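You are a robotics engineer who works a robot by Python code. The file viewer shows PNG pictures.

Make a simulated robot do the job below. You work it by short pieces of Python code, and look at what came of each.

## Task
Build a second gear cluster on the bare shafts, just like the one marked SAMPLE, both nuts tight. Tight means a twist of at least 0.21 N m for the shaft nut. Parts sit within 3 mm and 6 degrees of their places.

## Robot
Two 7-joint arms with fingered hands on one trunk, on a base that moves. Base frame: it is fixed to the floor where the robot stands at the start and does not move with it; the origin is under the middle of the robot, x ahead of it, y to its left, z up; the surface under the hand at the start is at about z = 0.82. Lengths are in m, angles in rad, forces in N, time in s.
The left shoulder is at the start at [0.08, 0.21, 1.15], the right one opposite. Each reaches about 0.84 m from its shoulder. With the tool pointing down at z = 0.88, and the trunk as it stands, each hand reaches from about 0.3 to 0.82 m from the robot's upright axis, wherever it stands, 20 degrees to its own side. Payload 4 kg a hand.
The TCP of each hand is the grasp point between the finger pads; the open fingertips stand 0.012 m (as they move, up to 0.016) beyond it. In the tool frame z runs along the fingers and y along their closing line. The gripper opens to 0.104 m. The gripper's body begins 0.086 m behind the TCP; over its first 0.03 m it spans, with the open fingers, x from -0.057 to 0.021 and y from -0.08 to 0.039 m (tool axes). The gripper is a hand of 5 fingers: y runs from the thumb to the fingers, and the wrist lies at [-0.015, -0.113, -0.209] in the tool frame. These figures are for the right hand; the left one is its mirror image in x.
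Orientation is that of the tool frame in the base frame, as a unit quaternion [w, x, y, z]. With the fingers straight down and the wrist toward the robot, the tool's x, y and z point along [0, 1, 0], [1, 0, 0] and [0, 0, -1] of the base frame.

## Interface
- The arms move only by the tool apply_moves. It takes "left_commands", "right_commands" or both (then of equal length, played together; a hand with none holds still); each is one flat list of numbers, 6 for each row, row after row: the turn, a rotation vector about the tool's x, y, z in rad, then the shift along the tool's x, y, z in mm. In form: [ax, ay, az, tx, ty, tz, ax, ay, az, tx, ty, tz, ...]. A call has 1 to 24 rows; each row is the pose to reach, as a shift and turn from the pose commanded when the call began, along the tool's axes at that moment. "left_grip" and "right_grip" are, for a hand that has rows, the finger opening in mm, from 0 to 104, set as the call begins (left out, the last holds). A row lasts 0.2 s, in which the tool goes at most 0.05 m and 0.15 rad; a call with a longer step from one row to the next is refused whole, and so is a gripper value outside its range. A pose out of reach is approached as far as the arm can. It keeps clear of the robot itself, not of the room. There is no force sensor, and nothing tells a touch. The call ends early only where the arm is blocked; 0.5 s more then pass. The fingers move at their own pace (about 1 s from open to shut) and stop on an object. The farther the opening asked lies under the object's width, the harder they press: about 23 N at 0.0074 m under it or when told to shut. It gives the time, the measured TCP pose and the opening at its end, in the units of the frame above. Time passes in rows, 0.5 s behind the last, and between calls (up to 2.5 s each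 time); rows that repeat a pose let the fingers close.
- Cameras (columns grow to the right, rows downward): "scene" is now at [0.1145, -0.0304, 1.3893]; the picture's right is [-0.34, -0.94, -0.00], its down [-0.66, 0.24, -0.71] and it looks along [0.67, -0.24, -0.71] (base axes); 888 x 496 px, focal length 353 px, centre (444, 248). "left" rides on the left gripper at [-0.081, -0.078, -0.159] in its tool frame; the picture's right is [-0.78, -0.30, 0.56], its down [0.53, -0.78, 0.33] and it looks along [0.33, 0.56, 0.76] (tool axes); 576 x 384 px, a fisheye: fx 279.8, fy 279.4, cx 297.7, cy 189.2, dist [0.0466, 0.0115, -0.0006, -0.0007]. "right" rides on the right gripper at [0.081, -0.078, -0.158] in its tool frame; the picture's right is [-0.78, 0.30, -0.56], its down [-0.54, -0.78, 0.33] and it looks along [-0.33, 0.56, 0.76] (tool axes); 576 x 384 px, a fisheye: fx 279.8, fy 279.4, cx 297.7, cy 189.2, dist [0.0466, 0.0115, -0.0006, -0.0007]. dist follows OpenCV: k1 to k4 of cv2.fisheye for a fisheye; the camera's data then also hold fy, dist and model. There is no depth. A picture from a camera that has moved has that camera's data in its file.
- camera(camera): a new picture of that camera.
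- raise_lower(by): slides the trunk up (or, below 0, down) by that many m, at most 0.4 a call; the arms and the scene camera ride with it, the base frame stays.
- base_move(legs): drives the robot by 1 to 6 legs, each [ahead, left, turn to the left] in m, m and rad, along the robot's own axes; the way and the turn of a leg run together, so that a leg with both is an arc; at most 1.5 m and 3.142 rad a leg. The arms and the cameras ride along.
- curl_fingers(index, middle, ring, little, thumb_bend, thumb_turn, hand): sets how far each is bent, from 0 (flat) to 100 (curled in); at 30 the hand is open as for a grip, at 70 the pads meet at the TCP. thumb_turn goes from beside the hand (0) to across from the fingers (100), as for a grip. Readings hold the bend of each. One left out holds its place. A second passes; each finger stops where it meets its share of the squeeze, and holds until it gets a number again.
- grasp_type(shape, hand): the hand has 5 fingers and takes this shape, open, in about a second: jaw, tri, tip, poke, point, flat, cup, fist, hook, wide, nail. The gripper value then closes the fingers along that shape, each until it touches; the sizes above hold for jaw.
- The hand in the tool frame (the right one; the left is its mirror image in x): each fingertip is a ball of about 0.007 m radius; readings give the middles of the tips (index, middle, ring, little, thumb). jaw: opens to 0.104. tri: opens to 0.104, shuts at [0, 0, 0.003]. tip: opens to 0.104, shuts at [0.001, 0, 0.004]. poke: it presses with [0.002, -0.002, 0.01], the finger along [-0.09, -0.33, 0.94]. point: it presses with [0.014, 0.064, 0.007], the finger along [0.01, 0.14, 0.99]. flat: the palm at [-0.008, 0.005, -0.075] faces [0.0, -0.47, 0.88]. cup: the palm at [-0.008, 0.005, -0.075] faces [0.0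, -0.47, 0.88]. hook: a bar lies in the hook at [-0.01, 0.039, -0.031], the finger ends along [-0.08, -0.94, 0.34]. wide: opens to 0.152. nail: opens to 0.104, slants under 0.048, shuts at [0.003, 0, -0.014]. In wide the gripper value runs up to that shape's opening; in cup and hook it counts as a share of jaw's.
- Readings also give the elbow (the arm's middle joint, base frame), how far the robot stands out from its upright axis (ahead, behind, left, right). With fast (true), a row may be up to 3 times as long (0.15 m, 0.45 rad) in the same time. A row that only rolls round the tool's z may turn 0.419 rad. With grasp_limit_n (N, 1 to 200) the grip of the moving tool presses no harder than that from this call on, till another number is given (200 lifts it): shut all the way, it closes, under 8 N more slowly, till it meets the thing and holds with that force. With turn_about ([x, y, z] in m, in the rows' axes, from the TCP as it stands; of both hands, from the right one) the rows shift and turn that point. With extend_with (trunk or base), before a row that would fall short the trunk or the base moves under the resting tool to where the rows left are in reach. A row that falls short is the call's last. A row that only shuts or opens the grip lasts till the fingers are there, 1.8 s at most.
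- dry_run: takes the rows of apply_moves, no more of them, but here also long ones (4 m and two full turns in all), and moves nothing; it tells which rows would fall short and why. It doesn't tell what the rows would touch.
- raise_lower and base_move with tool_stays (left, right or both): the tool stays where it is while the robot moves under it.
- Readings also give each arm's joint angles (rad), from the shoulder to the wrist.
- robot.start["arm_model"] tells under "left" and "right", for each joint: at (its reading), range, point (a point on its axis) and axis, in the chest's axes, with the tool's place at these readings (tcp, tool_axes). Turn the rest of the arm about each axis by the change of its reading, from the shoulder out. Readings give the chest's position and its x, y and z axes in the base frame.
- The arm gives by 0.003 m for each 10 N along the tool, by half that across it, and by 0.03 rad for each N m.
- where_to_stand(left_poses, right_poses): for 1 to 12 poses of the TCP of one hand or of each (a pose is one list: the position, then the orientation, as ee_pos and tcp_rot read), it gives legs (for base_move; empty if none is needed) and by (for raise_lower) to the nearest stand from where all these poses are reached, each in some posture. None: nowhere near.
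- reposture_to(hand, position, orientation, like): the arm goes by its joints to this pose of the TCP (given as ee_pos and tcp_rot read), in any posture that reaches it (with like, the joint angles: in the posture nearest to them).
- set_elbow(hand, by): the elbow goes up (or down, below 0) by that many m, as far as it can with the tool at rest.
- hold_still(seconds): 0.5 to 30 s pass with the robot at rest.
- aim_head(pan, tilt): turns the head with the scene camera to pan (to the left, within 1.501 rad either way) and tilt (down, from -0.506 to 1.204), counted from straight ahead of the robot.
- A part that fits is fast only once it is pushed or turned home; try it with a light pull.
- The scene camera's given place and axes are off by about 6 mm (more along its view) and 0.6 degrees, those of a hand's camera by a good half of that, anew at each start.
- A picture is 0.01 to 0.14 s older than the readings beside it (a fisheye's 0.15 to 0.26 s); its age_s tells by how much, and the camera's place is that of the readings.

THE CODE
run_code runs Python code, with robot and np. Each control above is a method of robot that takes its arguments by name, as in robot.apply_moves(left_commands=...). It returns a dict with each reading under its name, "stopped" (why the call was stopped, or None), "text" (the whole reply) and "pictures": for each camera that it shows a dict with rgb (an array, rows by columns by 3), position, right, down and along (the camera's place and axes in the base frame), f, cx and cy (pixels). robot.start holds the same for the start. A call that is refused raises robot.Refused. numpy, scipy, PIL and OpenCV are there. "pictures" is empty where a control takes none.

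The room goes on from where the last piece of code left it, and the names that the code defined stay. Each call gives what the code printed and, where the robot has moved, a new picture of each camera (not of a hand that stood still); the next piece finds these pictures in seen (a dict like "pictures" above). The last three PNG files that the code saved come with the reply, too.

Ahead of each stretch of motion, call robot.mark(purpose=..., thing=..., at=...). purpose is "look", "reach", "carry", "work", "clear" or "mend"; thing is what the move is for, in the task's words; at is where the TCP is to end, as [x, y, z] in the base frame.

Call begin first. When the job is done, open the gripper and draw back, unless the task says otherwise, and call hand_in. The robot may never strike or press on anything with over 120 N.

Request:
begin()

```text
The code runs in /workdir/runs/start0.
t: 0.0
left_ee_pos: [0.5384, 0.3387, 1.1739]
left_tcp_rot: [-0.001, 0.707, 0.707, -0.001]
left_grip_width: 0.1036
left_shape: jaw
left_bend: [30.0, 30.0, 30.0, 30.0, 30.0, 97.0]
left_fingertips: [[-0.006, 0.0584, 0.0031], [0.0115, 0.0597, 0.0043], [0.0281, 0.0608, 0.0003], [0.043, 0.0567, -0.0194], [-0.0003, -0.0589, 0.0022]]
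left_joint angles: [-0.316, 1.904, 1.084, 1.367, -1.225, -1.784, -0.976]
left_elbow: [0.3466, 0.1061, 1.2373]
right_ee_pos: [0.3455, -0.4349, 1.1307]
right_tcp_rot: [-0.002, 0.707, 0.707, 0.0]
right_grip_width: 0.1037
right_shape: jaw
right_bend: [30.0, 30.0, 30.0, 30.0, 30.0, 97.0]
right_fingertips: [[0.0058, 0.0575, 0.0025], [-0.0115, 0.0595, 0.0033], [-0.0285, 0.0593, -0.0003], [-0.0431, 0.0571, -0.0191], [0.0003, -0.0593, 0.0026]]
right_joint angles: [1.482, 1.381, -0.501, 1.808, 1.452, -2.012, 0.122]
right_elbow: [0.0992, -0.501, 1.0804]
trunk travel left (down, up): [-0.525, 0.315]
robot x, y, heading: [-0.0005, -0.0002, -0.001]
stands out: [0.615, 0.27, 0.404, 0.56]
chest position: [0.0031, -0.0014, 1.15]
chest axes: [[1.0, 0.0, -0.0023], [0.0, 1.0, 0.001], [0.0023, -0.001, 1.0]]
head pan, tilt: [-0.344, 0.78]
at 0 s; pictures: scene, right, left
```

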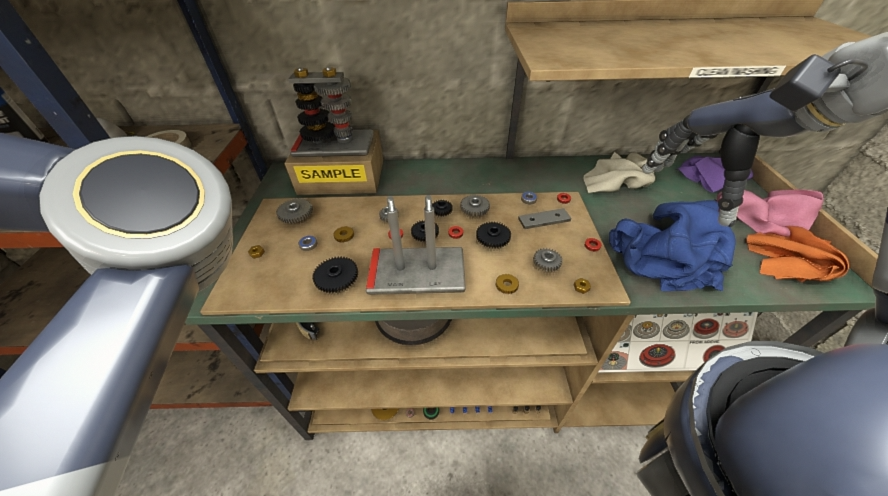

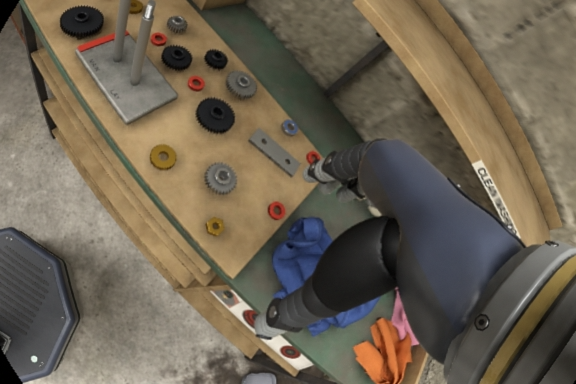

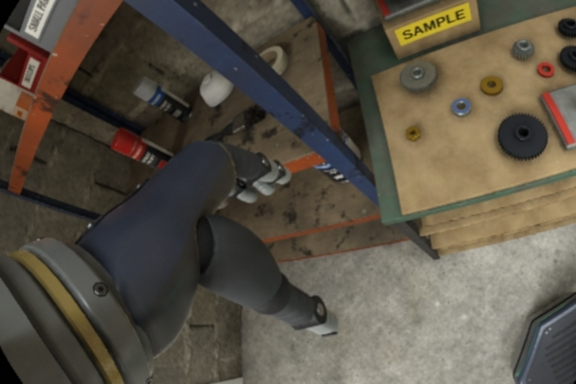

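```python
from PIL import Image
import cv2, json
S=robot.start
print(S.keys())
for k,v in S['pictures'].items():
    print(k,{a:(b if a!='rgb' else b.shape) for a,b in v.items()})
print(S['arm_model'])
def crop(p,box,s,name):
    im=Image.fromarray(p['rgb']).crop(box)
    im=im.resize((int(im.width*s),int(im.height*s)),Image.LANCZOS); im.save(name)
sc=S['pictures']['scene']
crop(sc,(270,55,400,200),7,'a.png')
crop(sc,(200,170,640,325),3.5,'b.png')
```

```text
dict_keys(['stopped', 'text', 't', 'left_ee_pos', 'left_tcp_rot', 'left_grip_width', 'left_shape', 'left_bend', 'left_fingertips', 'left_joint angles', 'left_elbow', 'right_ee_pos', 'right_tcp_rot', 'right_grip_width', 'right_shape', 'right_bend', 'right_fingertips', 'right_joint angles', 'right_elbow', 'trunk travel left (down, up)', 'robot x, y, heading', 'stands out', 'chest position', 'chest axes', 'head pan, tilt', 'pictures', 'arm_model'])
scene {'position': array([ 0.1145, -0.0304,  1.3893]), 'right': array([-3.363e-01, -9.418e-01, -2.000e-04]), 'down': array([-0.6643,  0.2373, -0.7088]), 'along': array([ 0.6676, -0.2382, -0.7054]), 'f': 352.9, 'cx': 444.0, 'cy': 248.0, 'age_s': 0.031, 'rgb': (496, 888, 3)}
right {'position': array([ 0.268 , -0.3538,  1.2886]), 'right': array([ 0.2948, -0.7768,  0.5563]), 'down': array([-0.7779, -0.5333, -0.3325]), 'along': array([ 0.555 , -0.3347, -0.7615]), 'f': 279.8, 'cx': 297.7, 'cy': 189.2, 'fy': 279.4, 'dist': array([ 0.0466,  0.0115, -0.0006, -0.0007]), 'model': 'fisheye', 'age_s': 0.192, 'rgb': (384, 576, 3)}
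left {'position': array([0.4622, 0.2589, 1.3312]), 'right': array([-0.2961, -0.7749, -0.5584]), 'down': array([-0.7774,  0.5352, -0.3304]), 'along': array([ 0.555 ,  0.3362, -0.7609]), 'f': 279.8, 'cx': 297.7, 'cy': 189.2, 'fy': 279.4, 'dist': array([ 0.0466,  0.0115, -0.0006, -0.0007]), 'model': 'fisheye', 'age_s': 0.241, 'rgb': (384, 576, 3)}
{'left': {'at': [-0.31643, 1.90346, 1.08402, 1.36624, -1.22574, -1.78442, -0.97616], 'range': [[-1.8675, 1.8675], [-1.15192, 2.16421], [-2.56563, 2.56563], [0.03491, 2.56563], [-2.86234, 2.86234], [-2.00713, 2.00713], [-3.00197, 3.00197]], 'point': [[0.0772, 0.2113, 0.0701], [0.0774, 0.2112, 0.0001], [0.1581, 0.1848, 0.0297], [0.344, 0.1053, 0.0899], [0.3566, 0.1924, 0.1332], [0.4195, 0.3576, 0.235], [0.4618, 0.3576, 0.1792]], 'axis': [[-0.0023, 0.001, 1.0], [-0.3111, -0.9504, 0.0003], [-0.8975, 0.2937, -0.329], [-0.4218, -0.3539, 0.8348], [-0.3083, -0.8098, -0.4992], [0.6597, -0.5601, 0.5011], [-0.6044, 0.0009, 0.7967]], 'slides': [False, False, False, False, False, False, False], 'tcp': [0.5336, 0.3424, 0.0262], 'tool_axes': [[0.0004, 1.0, -0.0008], [1.0, -0.0004, 0.0032], [0.0032, -0.0008, -1.0]]}, 'right': {'at': [1.48161, 1.38003, -0.50056, 1.80746, 1.45229, -2.01219, 0.12165], 'range': [[-1.8675, 1.8675], [-1.15192, 2.16421], [-2.56563, 2.56563], [0.03491, 2.56563], [-2.86234, 2.86234], [-2.00713, 2.00713], [-3.00197, 3.00197]], 'point': [[0.0772, -0.2087, 0.0705], [0.0774, -0.2088, 0.0005], [0.0853, -0.2968, -0.0165], [0.0939, -0.4998, -0.0733], [0.1337, -0.4696, 0.0111], [0.2269, -0.447, 0.1912], [0.2692, -0.4471, 0.1354]], 'axis': [[0.0023, -0.001, -1.0], [-0.996, -0.0891, -0.0022], [0.0879, -0.9782, -0.1884], [-0.8668, -0.1683, 0.4695], [0.4566, 0.1107, 0.8827], [0.0967, -0.9925, 0.0745], [0.6046, -0.0009, -0.7965]], 'slides':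 [False, False, False, False, False, False, False], 'tcp': [0.3411, -0.4322, -0.0177], 'tool_axes': [[0.0, 1.0, -0.0011], [1.0, 0.0, 0.0035], [0.0035, -0.0011, -1.0]]}}
at 0 s; pictures: a.png, b.png
```

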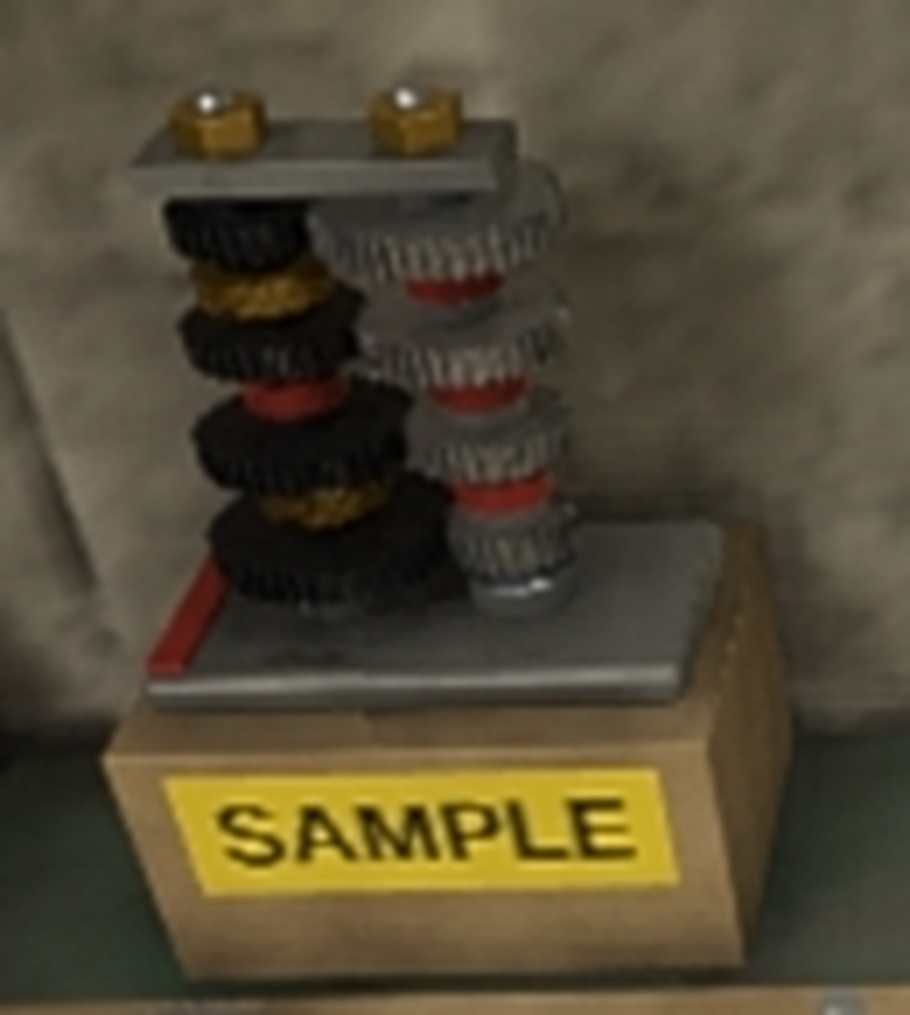

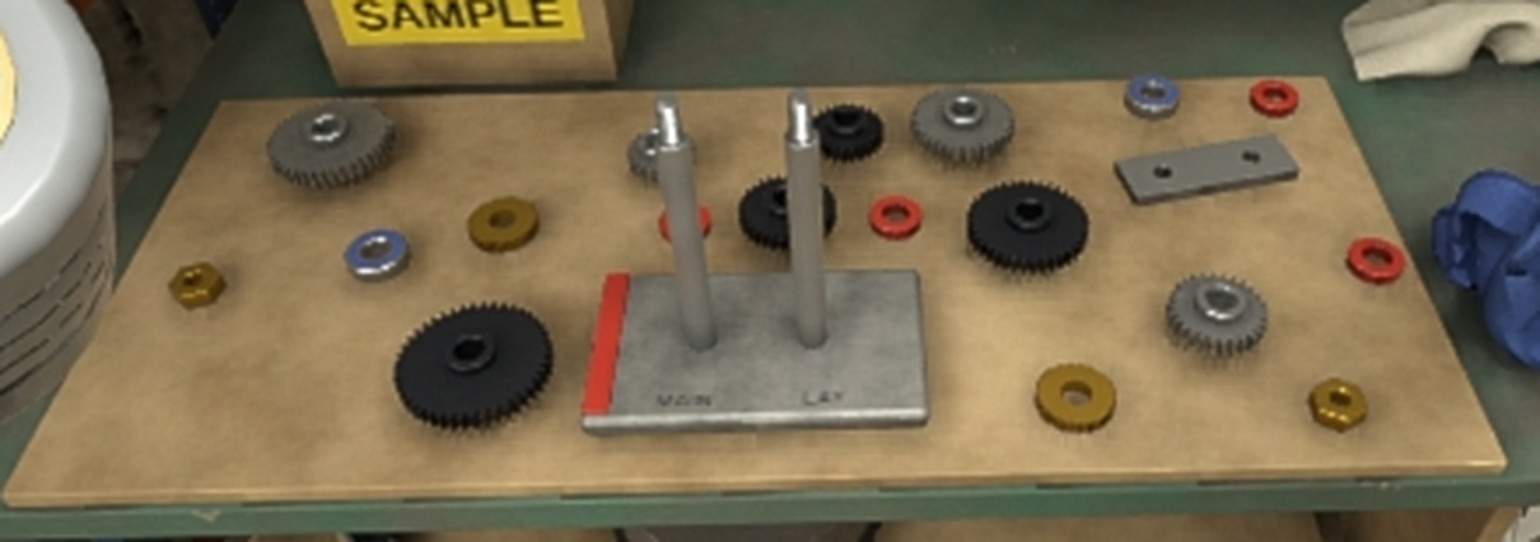

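```python
from scipy.spatial.transform import Rotation as Rot
np.set_printoptions(precision=4,suppress=True,linewidth=160)
def camR(p):
    R=np.array([p['right'],p['down'],p['along']],float)
    u,s,vt=np.linalg.svd(R); return u@vt
def ray(p,u,v):
    R=camR(p)
    if p.get('model')=='fisheye':
        K=np.array([[p['f'],0,p['cx']],[0,p['fy'],p['cy']],[0,0,1]])
        x,y=(u-p['cx'])/p['f'],(v-p['cy'])/p['fy']
        td=np.hypot(x,y); k=p['dist']; t=td
        for i in range(20):
            t=td/(1+k[0]*t**2+k[1]*t**4+k[2]*t**6+k[3]*t**8)
        d=np.array([np.sin(t)*x/max(td,1e-9),np.sin(t)*y/max(td,1e-9),np.cos(t)])
    else:
        d=np.array([(u-p['cx'])/p['f'],(v-p['cy'])/p['f'],1.]); d/=np.linalg.norm(d)
    return R.T@d
def proj(p,X):
    X=np.asarray(X,float); one=X.ndim==1; X=np.atleast_2d(X)
    c=(X-p['position'])@camR(p).T
    if p.get('model')=='fisheye':
        r=np.hypot(c[:,0],c[:,1]); t=np.arctan2(r,c[:,2]); k=p['dist']
        td=t*(1+k[0]*t**2+k[1]*t**4+k[2]*t**6+k[3]*t**8)
        o=np.stack([p['cx']+p['f']*td*c[:,0]/r,p['cy']+p['fy']*td*c[:,1]/r],1)
    else:
        o=np.stack([p['cx']+p['f']*c[:,0]/c[:,2],p['cy']+p['f']*c[:,1]/c[:,2]],1)
    return o[0] if one else o
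def onz(p,u,v,z):
    d=ray(p,u,v); return p['position']+d*(z-p['position'][2])/d[2]
def tri(obs):
    A=np.zeros((3,3));b=np.zeros(3)
    for p,u,v in obs:
        d=ray(p,u,v); M=np.eye(3)-np.outer(d,d); A+=M; b+=M@p['position']
    X=np.linalg.solve(A,b)
    return X,[np.round(proj(p,X)-[u,v],1) for p,u,v in obs]
sc0=sc; r0=S['pictures']['right']; l0=S['pictures']['left']
def b2(x,y): return (200+x/3.5-0.5,170+y/3.5-0.5)
print('nutR',tri([(sc0,*b2(1338,398)),(r0,215,226)]))
print('brassR',tri([(sc0,*b2(1076,392)),(r0,163,156)]))
print('redR',tri([(sc0,*b2(1375,257)),(r0,277,210)]))
print('bearR',tri([(sc0,*b2(1152,92)),(r0,290,127)]))
print('nutL',tri([(sc0,*b2(197,279)),(l0,414,133)]))
print('bearL',tri([(sc0,*b2(377,248)),(l0,461,106)]))
print('brassL',tri([(sc0,*b2(503,218)),(l0,491,85)]))
print('bigblack',tri([(sc0,*b2(471,347)),(l0,523,132),(r0,82,19)]))
print('laytop',tri([(sc0,*b2(799,95)),(r0,152,3)]))
print('corner FR',tri([(sc0,*b2(1505,462)),(r0,234,278)]))
print('corner FL',tri([(sc0,*b2(4,493)),(l0,398,209)]))
print('corner BL',tri([(sc0,*b2(221,101)),(l0,372,76)]))
crop(r0,(40,0,340,290),4,'a.png'); crop(l0,(350,0,576,230),5,'b.png')
```

```text
nutR (array([ 0.4295, -0.427 ,  0.8616]), [array([1.7, 1.6]), array([ 0.4, -2.6])])
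brassR (array([ 0.486 , -0.2947,  0.8573]), [array([0.9, 1.3]), array([ 0.5, -1.7])])
redR (array([ 0.52  , -0.5183,  0.8571]), [array([1.3, 1.4]), array([ 0.5, -2.1])])
bearR (array([ 0.7187, -0.4728,  0.8553]), [array([0.5, 1.3]), array([ 0.7, -1.3])])
nutL (array([0.7927, 0.1875, 0.8151]), [array([-1.5,  2.4]), array([ 0.4, -2.9])])
bearL (array([0.7795, 0.073 , 0.8187]), [array([-1. ,  2.2]), array([ 0.2, -2.6])])
brassL (array([ 0.78  , -0.0103,  0.8191]), [array([-0.9,  2.3]), array([ 0.1, -2.8])])
bigblack (array([0.6388, 0.028 , 0.8499]), [array([-4. ,  2.9]), array([ 2.7, -1.4]), array([ 2.9, -0.4])])
laytop (array([ 0.5748, -0.166 ,  1.0331]), [array([0.1, 0.3]), array([ 0.2, -0.4])])
corner FR (array([ 0.3705, -0.4955,  0.8487]), [array([1.9, 1.2]), array([-0. , -2.2])])
corner FL (array([0.6787, 0.3026, 0.7856]), [array([-2.2,  2.1]), array([ 0.8, -2.5])])
corner BL (array([1.0186, 0.1771, 0.8001]), [array([-0.4,  1. ]), array([-0.1, -1.1])])
at 0 s; pictures: a.png, b.png
```

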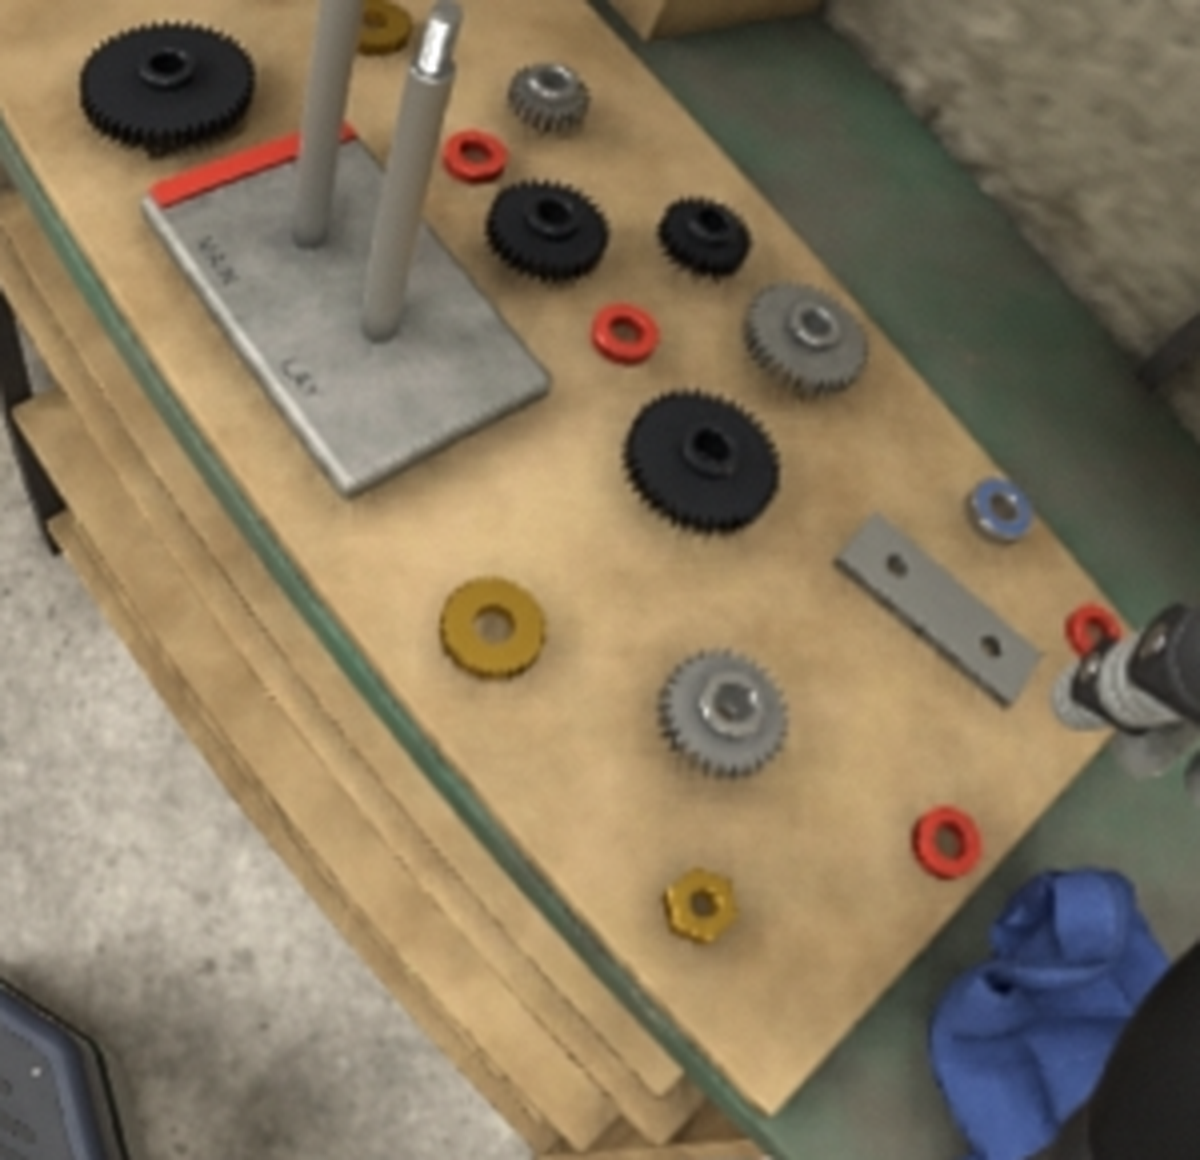

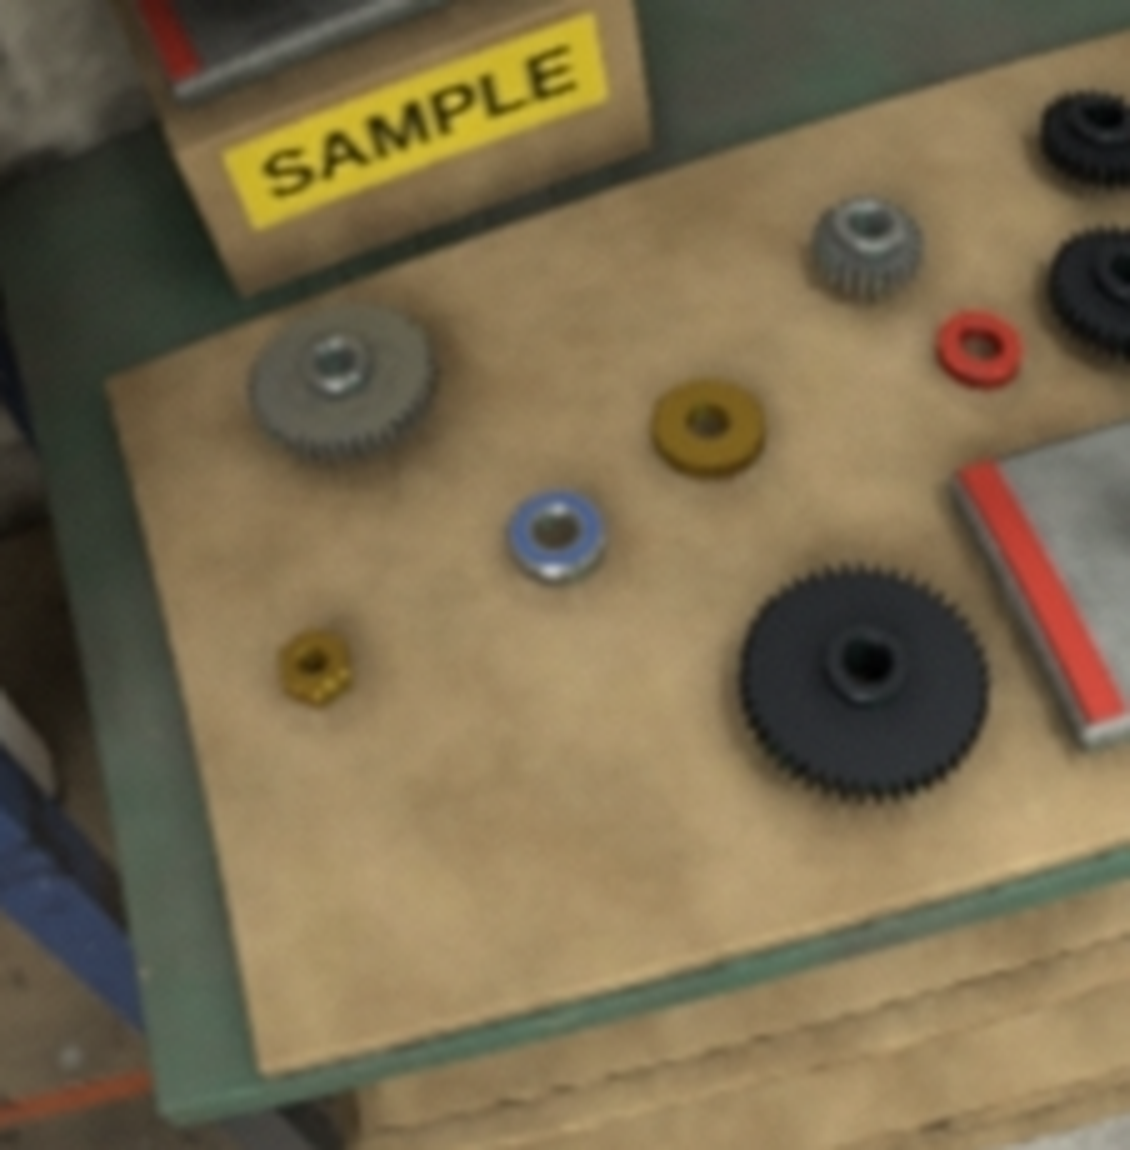

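```python
from scipy.optimize import least_squares
def ra(x,y): return (40+x/4-0.5,y/4-0.5)
def la(x,y): return (350+x/5-0.5,y/5-0.5)
def corr(p,e):
    q=dict(p); R=camR(p)
    q['position']=p['position']+R.T@e[:3]
    R2=(R.T@Rot.from_rotvec(e[3:]).as_matrix()).T
    q['right'],q['down'],q['along']=R2
    return q
# name: height class, observations
pts={
'nutR':('nut',[('s',b2(1338,395)),('r',ra(703,903))]),
'nutL':('nut',[('s',b2(197,277)),('l',la(313,662))]),
'brassR':('brass',[('s',b2(1076,392)),('r',ra(493,624))]),
'brassL':('brass',[('s',b2(503,218)),('l',la(708,422)),('r',ra(376,20))]),
'bearR':('bear',[('s',b2(1152,92)),('r',ra(1002,507))]),
'bearL':('bear',[('s',b2(377,248)),('l',la(556,528))]),
'red1':('red',[('s',b2(1375,257)),('r',ra(948,842))]),
'red2':('red',[('s',b2(895,214)),('r',ra(626,331))]),
'red3':('red',[('r',ra(476,154)),('l',la(979,345))]),
'red4':('red',[('s',b2(1274,95))]),
'K1':('hub',[('s',b2(471,347)),('l',la(868,660)),('r',ra(167,64))]),
'K2':('hub',[('s',b2(1029,207)),('r',ra(711,445))]),
'K3':('hub',[('r',ra(551,211))]),
'K4':('hub',[('s',b2(847,116)),('r',ra(709,219)),('l',la(1106,117))]),
'G1':('hub',[('r',ra(551,78)),('l',la(869,222))]),
'G2':('hub',[('s',b2(1218,298)),('r',ra(732,703))]),
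'G3':('hub',[('s',b2(963,106)),('r',ra(816,322))]),
'G4':('hub',[('s',b2(325,124)),('l',la(337,360))]),
'h1':('br',[('s',b2(1163,172)),('r',ra(897,565))]),
'h2':('br',[('s',b2(1251,157)),('r',ra(991,646))]),
'FR':('b',[('s',b2(1505,462)),('r',ra(771,1112))]),
'FL':('b',[('s',b2(4,495)),('l',la(262,1072))]),
'BL':('b',[('s',b2(221,101)),('l',la(107,380))]),
'BR':('b',[('s',b2(1324,77))]),
'lay0':('base',[('s',b2(812,339)),('r',ra(379,328))]),
'main0':('base',[('s',b2(702,339)),('r',ra(311,235))]),
'laytop':('top',[('s',b2(799,95)),('r',ra(447,12))]),
'maintop':('top',[('s',b2(665,99))]),
}
cams={'s':sc0,'r':r0,'l':l0}
cl=sorted({v[0] for v in pts.values()}); names=list(pts)
def unpack(x):
    E={k:x[6*i:6*i+6] for i,k in enumerate('srl')}
    Z=dict(zip(cl,x[18:18+len(cl)])); P=x[18+len(cl):].reshape(-1,2)
    return E,Z,P
def res(x):
    E,Z,P=unpack(x); C={k:corr(cams[k],E[k]) for k in cams}; r=[]
    for n,p in zip(names,P):
        for c,uv in pts[n][1]: r+=list((proj(C[c],[*p,Z[pts[n][0]]])-uv)/0.5)
    r+=list(E['s']/np.array([.004,.004,.008,.007,.007,.007]))
    for k in 'rl': r+=list(E[k]/np.array([.002,.002,.004,.004,.004,.004]))
    return np.array(r)
x0=np.r_[np.zeros(18),[1.03 if c=='top' else 0.84 for c in cl],np.ravel([onz(cams[pts[n][1][0][0]],*pts[n][1][0][1],1.03 if pts[n][0]=='top' else .84)[:2] for n in names])]
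o=least_squares(res,x0,x_scale=0.01); E,Z,P=unpack(o.x)
print(E,Z,np.sqrt(np.mean(o.fun**2)))
P0=dict(zip(names,P))
d=P0['FL']-P0['FR']; hd=np.arctan2(d[1],d[0])-np.pi/2; print('heading',hd, np.linalg.norm(d))
d=P0['main0']-P0['lay0']; print(np.arctan2(d[1],d[0])-np.pi/2,np.linalg.norm(d))
Rb=np.array([[np.cos(hd),np.sin(hd)],[-np.sin(hd),np.cos(hd)]])
for n in names: print(n,P0[n],Rb@P0[n])
```

```text
{'s': array([-0.003 ,  0.0021, -0.0167, -0.0067, -0.0067,  0.0118]), 'r': array([ 0.0004, -0.0006,  0.0036, -0.0017, -0.0003,  0.0001]), 'l': array([ 0.0008, -0.0001, -0.0013, -0.001 ,  0.0018, -0.0021])} {'b': np.float64(0.8250369039721552), 'base': np.float64(0.8402615369534543), 'bear': np.float64(0.8380835483829181), 'br': np.float64(0.8363196910129724), 'brass': np.float64(0.8354481201438685), 'hub': np.float64(0.8550620755226406), 'nut': np.float64(0.8378554111778631), 'red': np.float64(0.833850310011281), 'top': np.float64(1.0235612983792846)} 0.47857504824499286
heading -0.3285599298429793 0.846361359280948
-0.3493634405948447 0.06692754972957228
nutR [ 0.4371 -0.4333] [ 0.5536 -0.2691]
nutL [0.7769 0.1943] [0.6727 0.4346]
brassR [ 0.495  -0.2938] [ 0.5633 -0.1183]
brassL [ 0.7669 -0.0011] [0.7263 0.2464]
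bearR [ 0.7322 -0.4775] [ 0.8472 -0.2157]
bearL [0.7639 0.0817] [0.6967 0.3238]
red1 [ 0.5291 -0.5275] [ 0.671  -0.3285]
red2 [ 0.6785 -0.2514] [ 0.7233 -0.019 ]
red3 [ 0.7238 -0.1162] [0.7226 0.1235]
red4 [ 0.701  -0.5639] [ 0.8455 -0.3075]
K1 [0.6371 0.0331] [0.5923 0.2369]
K2 [ 0.6308 -0.3264] [ 0.7024 -0.1054]
K3 [ 0.6987 -0.181 ] [0.7198 0.0542]
K4 [ 0.7638 -0.246 ] [0.8023 0.0137]
G1 [ 0.7877 -0.1156] [0.7829 0.1448]
G2 [ 0.517  -0.3998] [ 0.6184 -0.2116]
G3 [ 0.7462 -0.3294] [ 0.8126 -0.071 ]
G4 [0.8879 0.1027] [0.8072 0.3838]
h1 [ 0.6511 -0.4404] [ 0.7583 -0.2067]
h2 [ 0.6432 -0.5064] [ 0.7722 -0.2718]
FR [ 0.3727 -0.5021] [ 0.5148 -0.355 ]
FL [0.6458 0.299 ] [0.5148 0.4914]
BL [0.9912 0.1834] [0.879  0.4934]
BR [ 0.7163 -0.6209] [ 0.8783 -0.3566]
lay0 [ 0.5858 -0.1611] [0.6065 0.0366]
main0 [ 0.6088 -0.0982] [0.6079 0.1035]
laytop [ 0.5845 -0.1615] [0.6053 0.0358]
maintop [ 0.6055 -0.0977] [0.6046 0.1029]
at 0 s; pictures: none, as the robot has not moved
```

```python
C0={k:corr(cams[k],E[k]) for k in cams}
def vline(obs):
    A=np.zeros((2,2));b=np.zeros(2)
    for p,u,v in obs:
        d=ray(p,u,v)[:2]; d/=np.linalg.norm(d); M=np.eye(2)-np.outer(d,d); A+=M; b+=M@p['position'][:2]
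    return np.linalg.solve(A,b)
q=vline([(C0['s'],65,95),(C0['l'],270,95)]); print('upright',q,Rb@q)
for n,uv,z in [('benchFL',(190,320),.82),('boxFL',(296,194),.82),('boxFR',(376,193),.82),('benchback',(440,159),.82)]:
    q=onz(C0['s'],*uv,z); print(n,q,Rb@q[:2])
q=tri([(C0['s'],528,78),(C0['r'],356,3)]); print('shelf corner',q,Rb@q[0][:2])
q=tri([(C0['s'],691,73),(C0['r'],477,166)]); print('shelf label',q,Rb@q[0][:2])
for uv in [(78,320),(62,258),(10,230)]:
    for z in (0.15,0.3): print('base',z,onz(C0['r'],*uv,z))
AM=S['arm_model']
def fk(side,q,full=False):
    m=AM[side]; R=np.eye(3); t=np.zeros(3); pts=[]; axs=[]
    for i in range(7):
        a=np.array(m['axis'][i]); a=a/np.linalg.norm(a); p=np.array(m['point'][i])
        pts.append(R@p+t); axs.append(R@a)
        Ri=Rot.from_rotvec(a*(q[i]-m['at'][i])).as_matrix()
        t=t+R@(p-Ri@p); R=R@Ri
    T=R@np.array(m['tcp'])+t; RT=R@np.array(m['tool_axes']).T
    return (T,RT,np.array(pts),np.array(axs)) if full else (T,RT)
for s in AM: print(fk(s,AM[s]['at'],True)[2])
for name in dir(robot):
    if not name.startswith('_'): print(name,end=' ')
```

```text
upright [0.8677 0.3664] [0.7031 0.6268]
benchFL [0.6345 0.3186 0.82  ] [0.4977 0.5063]
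boxFL [0.9862 0.0992 0.82  ] [0.9015 0.4121]
boxFR [ 0.9119 -0.1084  0.82  ] [0.8981 0.1916]
benchback [ 1.014  -0.3308  0.82  ] [1.0665 0.0141]
shelf corner (array([ 0.6842, -0.3922,  1.1604]), [array([ 0.1, -0.6]), array([-0.6,  0.4])]) [ 0.7741 -0.1505]
shelf label (array([ 0.5997, -0.6874,  1.1577]), [array([ 0.4, -0.6]), array([-0.6,  0.2])]) [ 0.7895 -0.4572]
base 0.15 [ 0.1004 -0.2522  0.15  ]
base 0.3 [ 0.1229 -0.2658  0.3   ]
base 0.15 [ 0.2617 -0.0945  0.15  ]
base 0.3 [ 0.2628 -0.1289  0.3   ]
base 0.15 [0.2357 0.1308 0.15  ]
base 0.3 [0.2403 0.0667 0.3   ]
[[0.0772 0.2113 0.0701]
 [0.0774 0.2112 0.0001]
 [0.1581 0.1848 0.0297]
 [0.344  0.1053 0.0899]
 [0.3566 0.1924 0.1332]
 [0.4195 0.3576 0.235 ]
 [0.4618 0.3576 0.1792]]
[[ 0.0772 -0.2087  0.0705]
 [ 0.0774 -0.2088  0.0005]
 [ 0.0853 -0.2968 -0.0165]
 [ 0.0939 -0.4998 -0.0733]
 [ 0.1337 -0.4696  0.0111]
 [ 0.2269 -0.447   0.1912]
 [ 0.2692 -0.4471  0.1354]]
Refused start
at 0 s; pictures: none, as the robot has not moved
```

```python
R0=np.array([[0,1,0],[1,0,0],[0,0,-1.]]).T
def Rz(a): return Rot.from_rotvec([0,0,a]).as_matrix()
def Rt(side,yaw,tilt,pitch=0):
    s=1 if side=='right' else -1
    return Rz(np.radians(yaw))@R0@Rot.from_rotvec([np.radians(pitch),0,0]).as_matrix()@Rot.from_rotvec([0,s*np.radians(tilt),0]).as_matrix()
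def rodr(a,t):
    K=np.array([[0,-a[2],a[1]],[a[2],0,-a[0]],[-a[1],a[0],0]]); return np.eye(3)+np.sin(t)*K+(1-np.cos(t))*K@K
AX={s:np.array(AM[s]['axis'])/np.linalg.norm(AM[s]['axis'],axis=1)[:,None] for s in AM}
PT={s:np.array(AM[s]['point']) for s in AM}; RG={s:np.array(AM[s]['range']) for s in AM}
def fk(side,q,full=False):
    m=AM[side]; R=np.eye(3); t=np.zeros(3); pts=[]; axs=[]
    for i in range(7):
        a=AX[side][i]; p=PT[side][i]
        pts.append(R@p+t); axs.append(R@a)
        Ri=rodr(a,q[i]-m['at'][i]); t=t+R@(p-Ri@p); R=R@Ri
    T=R@np.array(m['tcp'])+t; RT=R@np.array(m['tool_axes']).T
    return (T,RT,np.array(pts),np.array(axs)) if full else (T,RT)
def ik(side,T,R,q0,it=60,cen=0.1):
    q=np.array(q0,float); lo,hi=RG[side].T; mid=(lo+hi)/2; hw=(hi-lo)/2
    for k in range(it):
        t,r,p,a=fk(side,q,True)
        e=np.r_[T-t,0.3*Rot.from_matrix(R@r.T).as_rotvec()]
        J=np.vstack([np.cross(a,t-p).T,0.3*a.T])
        g=-((q-mid)/hw)**5/hw*cen*(k<it-8)
        free=np.ones(7)
        for _ in range(2):
            Jf=J*free; Jp=Jf.T@np.linalg.inv(Jf@Jf.T+1e-4*np.eye(6))
            dq=Jp@e+(np.eye(7)-Jp@Jf)@(g*free)
            dq*=min(1,0.3/max(1e-9,abs(dq).max()))
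            bad=(q+dq<lo)|(q+dq>hi)
            if not bad.any(): break
            free[bad]=0
        q=np.clip(q+dq,lo,hi)
    t,r=fk(side,q); err=np.linalg.norm(np.r_[T-t,0.3*Rot.from_matrix(R@r.T).as_rotvec()])
    return q,err,np.min(np.minimum(q-lo,hi-q))
B={n:Rb@P0[n] for n in names}
import time; t0=time.time()
qn={'right':np.array(AM['right']['at']),'left':np.array(AM['left']['at'])}
def test(side,uv,z,yaw,tilt,st,ch,q0=None):
    return ik(side,np.array([uv[0]-st[0],uv[1]-st[1],z-ch]),Rt(side,yaw,tilt),qn[side] if q0 is None else q0,it=40)
for st,ch in [((0.15,0.07),1.15),((0.15,0.07),1.25)]:
  print(st,ch)
  for side,n,z in [('right','lay0',.85),('right','lay0',1.04),('right','main0',1.04),('right','red4',.835),('right','nutR',.835),('right','K3',.84),('left','main0',.85),('left','main0',1.04),('left','G4',.84),('left','K2',.84)]:
    for tilt in (0,30):
        out=[]
        for yaw in (-90,-60,-30,0,30,60,90):
            q,e,m=test(side,B[n],z,yaw,tilt,st,ch); out.append('%5.2f'%m if e<.002 else '  -- ')
        print(side,n,z,tilt,*out)
print(time.time()-t0)
```

```text
(0.15, 0.07) 1.15
right lay0 0.85 0  0.13  0.16  0.14  0.39  0.66  0.73  0.61
right lay0 0.85 30   --   0.05  0.53  0.60  0.78  0.60  0.35
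right lay0 1.04 0  0.00  0.03  0.13  0.30  0.49  0.53  0.42
right lay0 1.04 30   --   0.08  0.25  0.52  0.60  0.45  0.19
right main0 1.04 0  0.00  0.02  0.11  0.29  0.50  0.58  0.49
right main0 1.04 30   --   0.07  0.23  0.56  0.68  0.54  0.26
right red4 0.835 0   --   0.54  0.76  0.69  0.25   --    -- 
right red4 0.835 30  0.67  1.00  0.83  0.07   --    --    -- 
right nutR 0.835 0  0.14  0.13  0.25  0.31  0.36  0.33  0.22
right nutR 0.835 30  0.42  0.37  0.41  0.38  0.31  0.18  0.08
right K3 0.84 0  0.16  0.21  0.35  0.63  0.87  0.88  0.67
right K3 0.84 30  0.08  0.31  0.72  1.00  0.93  0.62   -- 
left main0 0.85 0  0.20  0.41  0.51  0.33  0.32  0.45  0.27
left main0 0.85 30  0.13  0.20  0.37  0.60  0.23  0.08  0.26
left main0 1.04 0  0.11  0.20  0.37  0.46  0.41  0.25  0.15
left main0 1.04 30  0.00  0.12  0.18  0.42  0.40  0.36  0.29
left G4 0.84 0   --   0.31  0.70  0.89  0.95  0.88  0.44
left G4 0.84 30   --    --    --   0.69  0.88  0.92  1.02
left K2 0.84 0  0.48  0.85  0.69  0.67  0.42   --    -- 
left K2 0.84 30   --   0.30  0.87  0.59  0.47  0.61   -- 
(0.15, 0.07) 1.25
right lay0 0.85 0  0.19  0.18  0.27  0.61  0.85  0.88  0.74
right lay0 0.85 30  0.08  0.62  0.59  0.50  0.92  0.72  0.45
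right lay0 1.04 0  0.07  0.13  0.17  0.33  0.57  0.63  0.52
right lay0 1.04 30   --   0.07  0.27  0.50  0.68  0.52  0.28
right main0 1.04 0  0.03  0.10  0.17  0.33  0.58  0.69  0.60
right main0 1.04 30   --   0.07  0.24  0.59  0.77  0.61  0.35
right red4 0.835 0   --   0.20  0.52  0.42   --    --    -- 
right red4 0.835 30  0.59  0.78  0.55   --    --    --    -- 
right nutR 0.835 0  0.13  0.22  0.44  0.42  0.33  0.42  0.33
right nutR 0.835 30  0.27  0.41  0.43  0.37  0.43  0.28  0.13
right K3 0.84 0   --   0.35  0.54  0.83  1.08  1.01  0.65
right K3 0.84 30  0.29  0.56  0.99  1.25  0.93  0.25   -- 
left main0 0.85 0  0.34  0.57  0.49  0.30  0.27  0.43  0.42
left main0 0.85 30  0.23  0.33  0.50  0.46  0.28  0.22  0.25
left main0 1.04 0  0.16  0.30  0.52  0.43  0.42  0.37  0.16
left main0 1.04 30  0.06  0.15  0.28  0.51  0.26  0.18  0.34
left G4 0.84 0   --    --   0.61  0.88  0.90  0.68  0.00
left G4 0.84 30   --    --    --   0.51  0.81  0.76  0.89
left K2 0.84 0  0.10  0.64  0.75  0.61   --    --    -- 
left K2 0.84 30   --    --   0.70  0.66  0.54  0.35   -- 
9.2544686794281
at 0 s; pictures: none, as the robot has not moved
```

```python
robot.mark(purpose='reach',thing='bare shafts and parts on the bench',at=[0.78,0.16,1.17])
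r=robot.base_move(legs=[[0.16,0.044,-0.335]])
print(r['text'])
robot.mark(purpose='look',thing='SAMPLE and bare shafts',at=list(map(float,r['left_ee_pos'])))
r=robot.aim_head(pan=0.0,tilt=0.80)
print(r['text'])
```

```text
t: 2.0
left_ee_pos: [0.7844, 0.163, 1.1737]
left_tcp_rot: [-0.003, 0.814, 0.581, -0.001]
left_grip_width: 0.1034
left_shape: jaw
left_bend: [30.0, 30.0, 30.0, 30.0, 30.0, 97.0]
left_fingertips: [[-0.006, 0.0584, 0.0031], [0.0115, 0.0597, 0.0043], [0.0281, 0.0608, 0.0003], [0.043, 0.0567, -0.0194], [-0.0003, -0.0589, 0.0022]]
left_joint angles: [-0.316, 1.902, 1.084, 1.363, -1.225, -1.784, -0.976]
left_elbow: [0.5267, 0.0035, 1.2393]
right_ee_pos: [0.3492, -0.5071, 1.1288]
right_tcp_rot: [-0.002, 0.814, 0.581, -0.001]
right_grip_width: 0.1037
right_shape: jaw
right_bend: [30.0, 30.0, 30.0, 30.0, 30.0, 97.0]
right_fingertips: [[0.0058, 0.0575, 0.0025], [-0.0115, 0.0595, 0.0033], [-0.0285, 0.0593, -0.0003], [-0.0431, 0.0571, -0.0191], [0.0003, -0.0593, 0.0026]]
right_joint angles: [1.48, 1.381, -0.503, 1.805, 1.452, -2.012, 0.12]
right_elbow: [0.0911, -0.4879, 1.0732]
trunk travel left (down, up): [-0.525, 0.315]
robot x, y, heading: [0.1613, 0.0175, -0.336]
stands out: [0.617, 0.27, 0.404, 0.559]
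chest position: [0.1656, 0.0153, 1.1502]
chest axes: [[0.9459, -0.3245, -0.0034], [0.3245, 0.9459, 0.0009], [0.0029, -0.002, 1.0]]
head pan, tilt: [-0.342, 0.78]
t: 3.2
left_ee_pos: [0.7823, 0.1628, 1.1735]
left_tcp_rot: [-0.001, 0.814, 0.581, 0.0]
left_grip_width: 0.1034
left_shape: jaw
left_bend: [30.0, 30.0, 30.0, 30.0, 30.0, 97.0]
left_fingertips: [[-0.006, 0.0584, 0.0031], [0.0115, 0.0597, 0.0043], [0.0281, 0.0608, 0.0003], [0.043, 0.0567, -0.0194], [-0.0003, -0.0589, 0.0022]]
left_joint angles: [-0.316, 1.902, 1.084, 1.365, -1.225, -1.784, -0.976]
left_elbow: [0.5267, 0.0035, 1.2393]
right_ee_pos: [0.3502, -0.507, 1.1304]
right_tcp_rot: [-0.001, 0.814, 0.581, 0.0]
right_grip_width: 0.1037
right_shape: jaw
right_bend: [30.0, 30.0, 30.0, 30.0, 30.0, 97.0]
right_fingertips: [[0.0058, 0.0575, 0.0025], [-0.0115, 0.0595, 0.0033], [-0.0285, 0.0593, -0.0003], [-0.0431, 0.0571, -0.0191], [0.0003, -0.0593, 0.0026]]
right_joint angles: [1.48, 1.381, -0.503, 1.805, 1.45, -2.011, 0.12]
right_elbow: [0.0911, -0.4879, 1.0732]
trunk travel left (down, up): [-0.525, 0.315]
robot x, y, heading: [0.1613, 0.0176, -0.336]
stands out: [0.616, 0.27, 0.403, 0.56]
chest position: [0.1653, 0.0139, 1.1498]
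chest axes: [[0.9459, -0.3245, -0.0023], [0.3245, 0.9459, 0.001], [0.0019, -0.0017, 1.0]]
head pan, tilt: [0.002, 0.801]
at 3 s; pictures: scene, right, left
```

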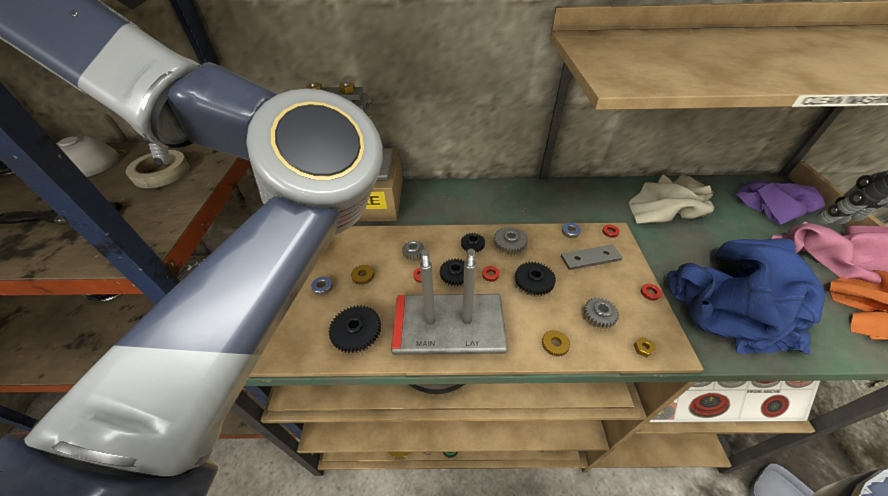

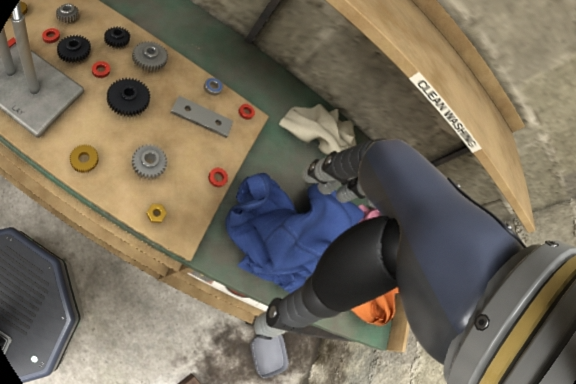

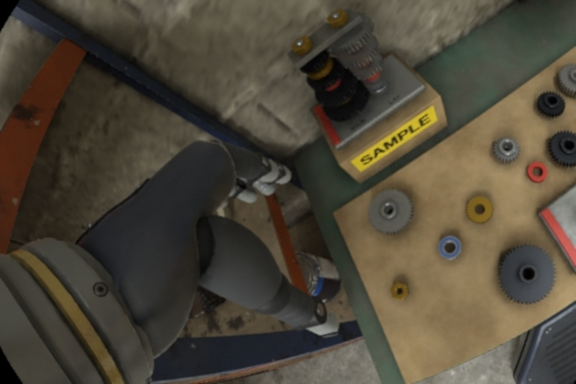

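```python
s1,r1,l1=seen['scene'],seen['right'],seen['left']; last=r
for p in (s1,r1,l1): print({a:b for a,b in p.items() if a!='rgb'})
def crop(p,box,s,name,gamma=1.0,ticks=10):
    a=p['rgb'][box[1]:box[3],box[0]:box[2]].astype(np.float32)/255
    a=cv2.resize(a,None,fx=s,fy=s,interpolation=cv2.INTER_CUBIC)
    a=(np.clip(a,0,1)**gamma*255).astype(np.uint8).copy()
    if name: Image.fromarray(a).save(name)
    return a
crop(s1,(300,215,500,365),7,'a.png',0.8); crop(s1,(480,215,680,365),7,'b.png',0.8); crop(l1,(280,0,450,160),7,'c.png',0.55);
```

```text
{'position': array([ 0.2739, -0.0229,  1.3876]), 'right': array([-0.3235, -0.9462, -0.001 ]), 'down': array([-0.6808,  0.2335, -0.6943]), 'along': array([ 0.6572, -0.2239, -0.7197]), 'f': 352.9, 'cx': 444.0, 'cy': 248.0, 'age_s': 0.036}
{'position': array([ 0.3026, -0.4054,  1.2886]), 'right': array([ 0.0284, -0.8318,  0.5544]), 'down': array([-0.9087, -0.2525, -0.3323]), 'along': array([ 0.4164, -0.4944, -0.7631]), 'f': 279.8, 'cx': 297.7, 'cy': 189.2, 'fy': 279.4, 'dist': array([ 0.0466,  0.0115, -0.0006, -0.0007]), 'model': 'fisheye', 'age_s': 0.197}
{'position': array([0.6838, 0.1129, 1.3317]), 'right': array([-0.5321, -0.6363, -0.5585]), 'down': array([-0.5617,  0.759 , -0.3294]), 'along': array([ 0.6335,  0.1384, -0.7613]), 'f': 279.8, 'cx': 297.7, 'cy': 189.2, 'fy': 279.4, 'dist': array([ 0.0466,  0.0115, -0.0006, -0.0007]), 'model': 'fisheye', 'age_s': 0.246}
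at 3 s; pictures: a.png, b.png, c.png
```

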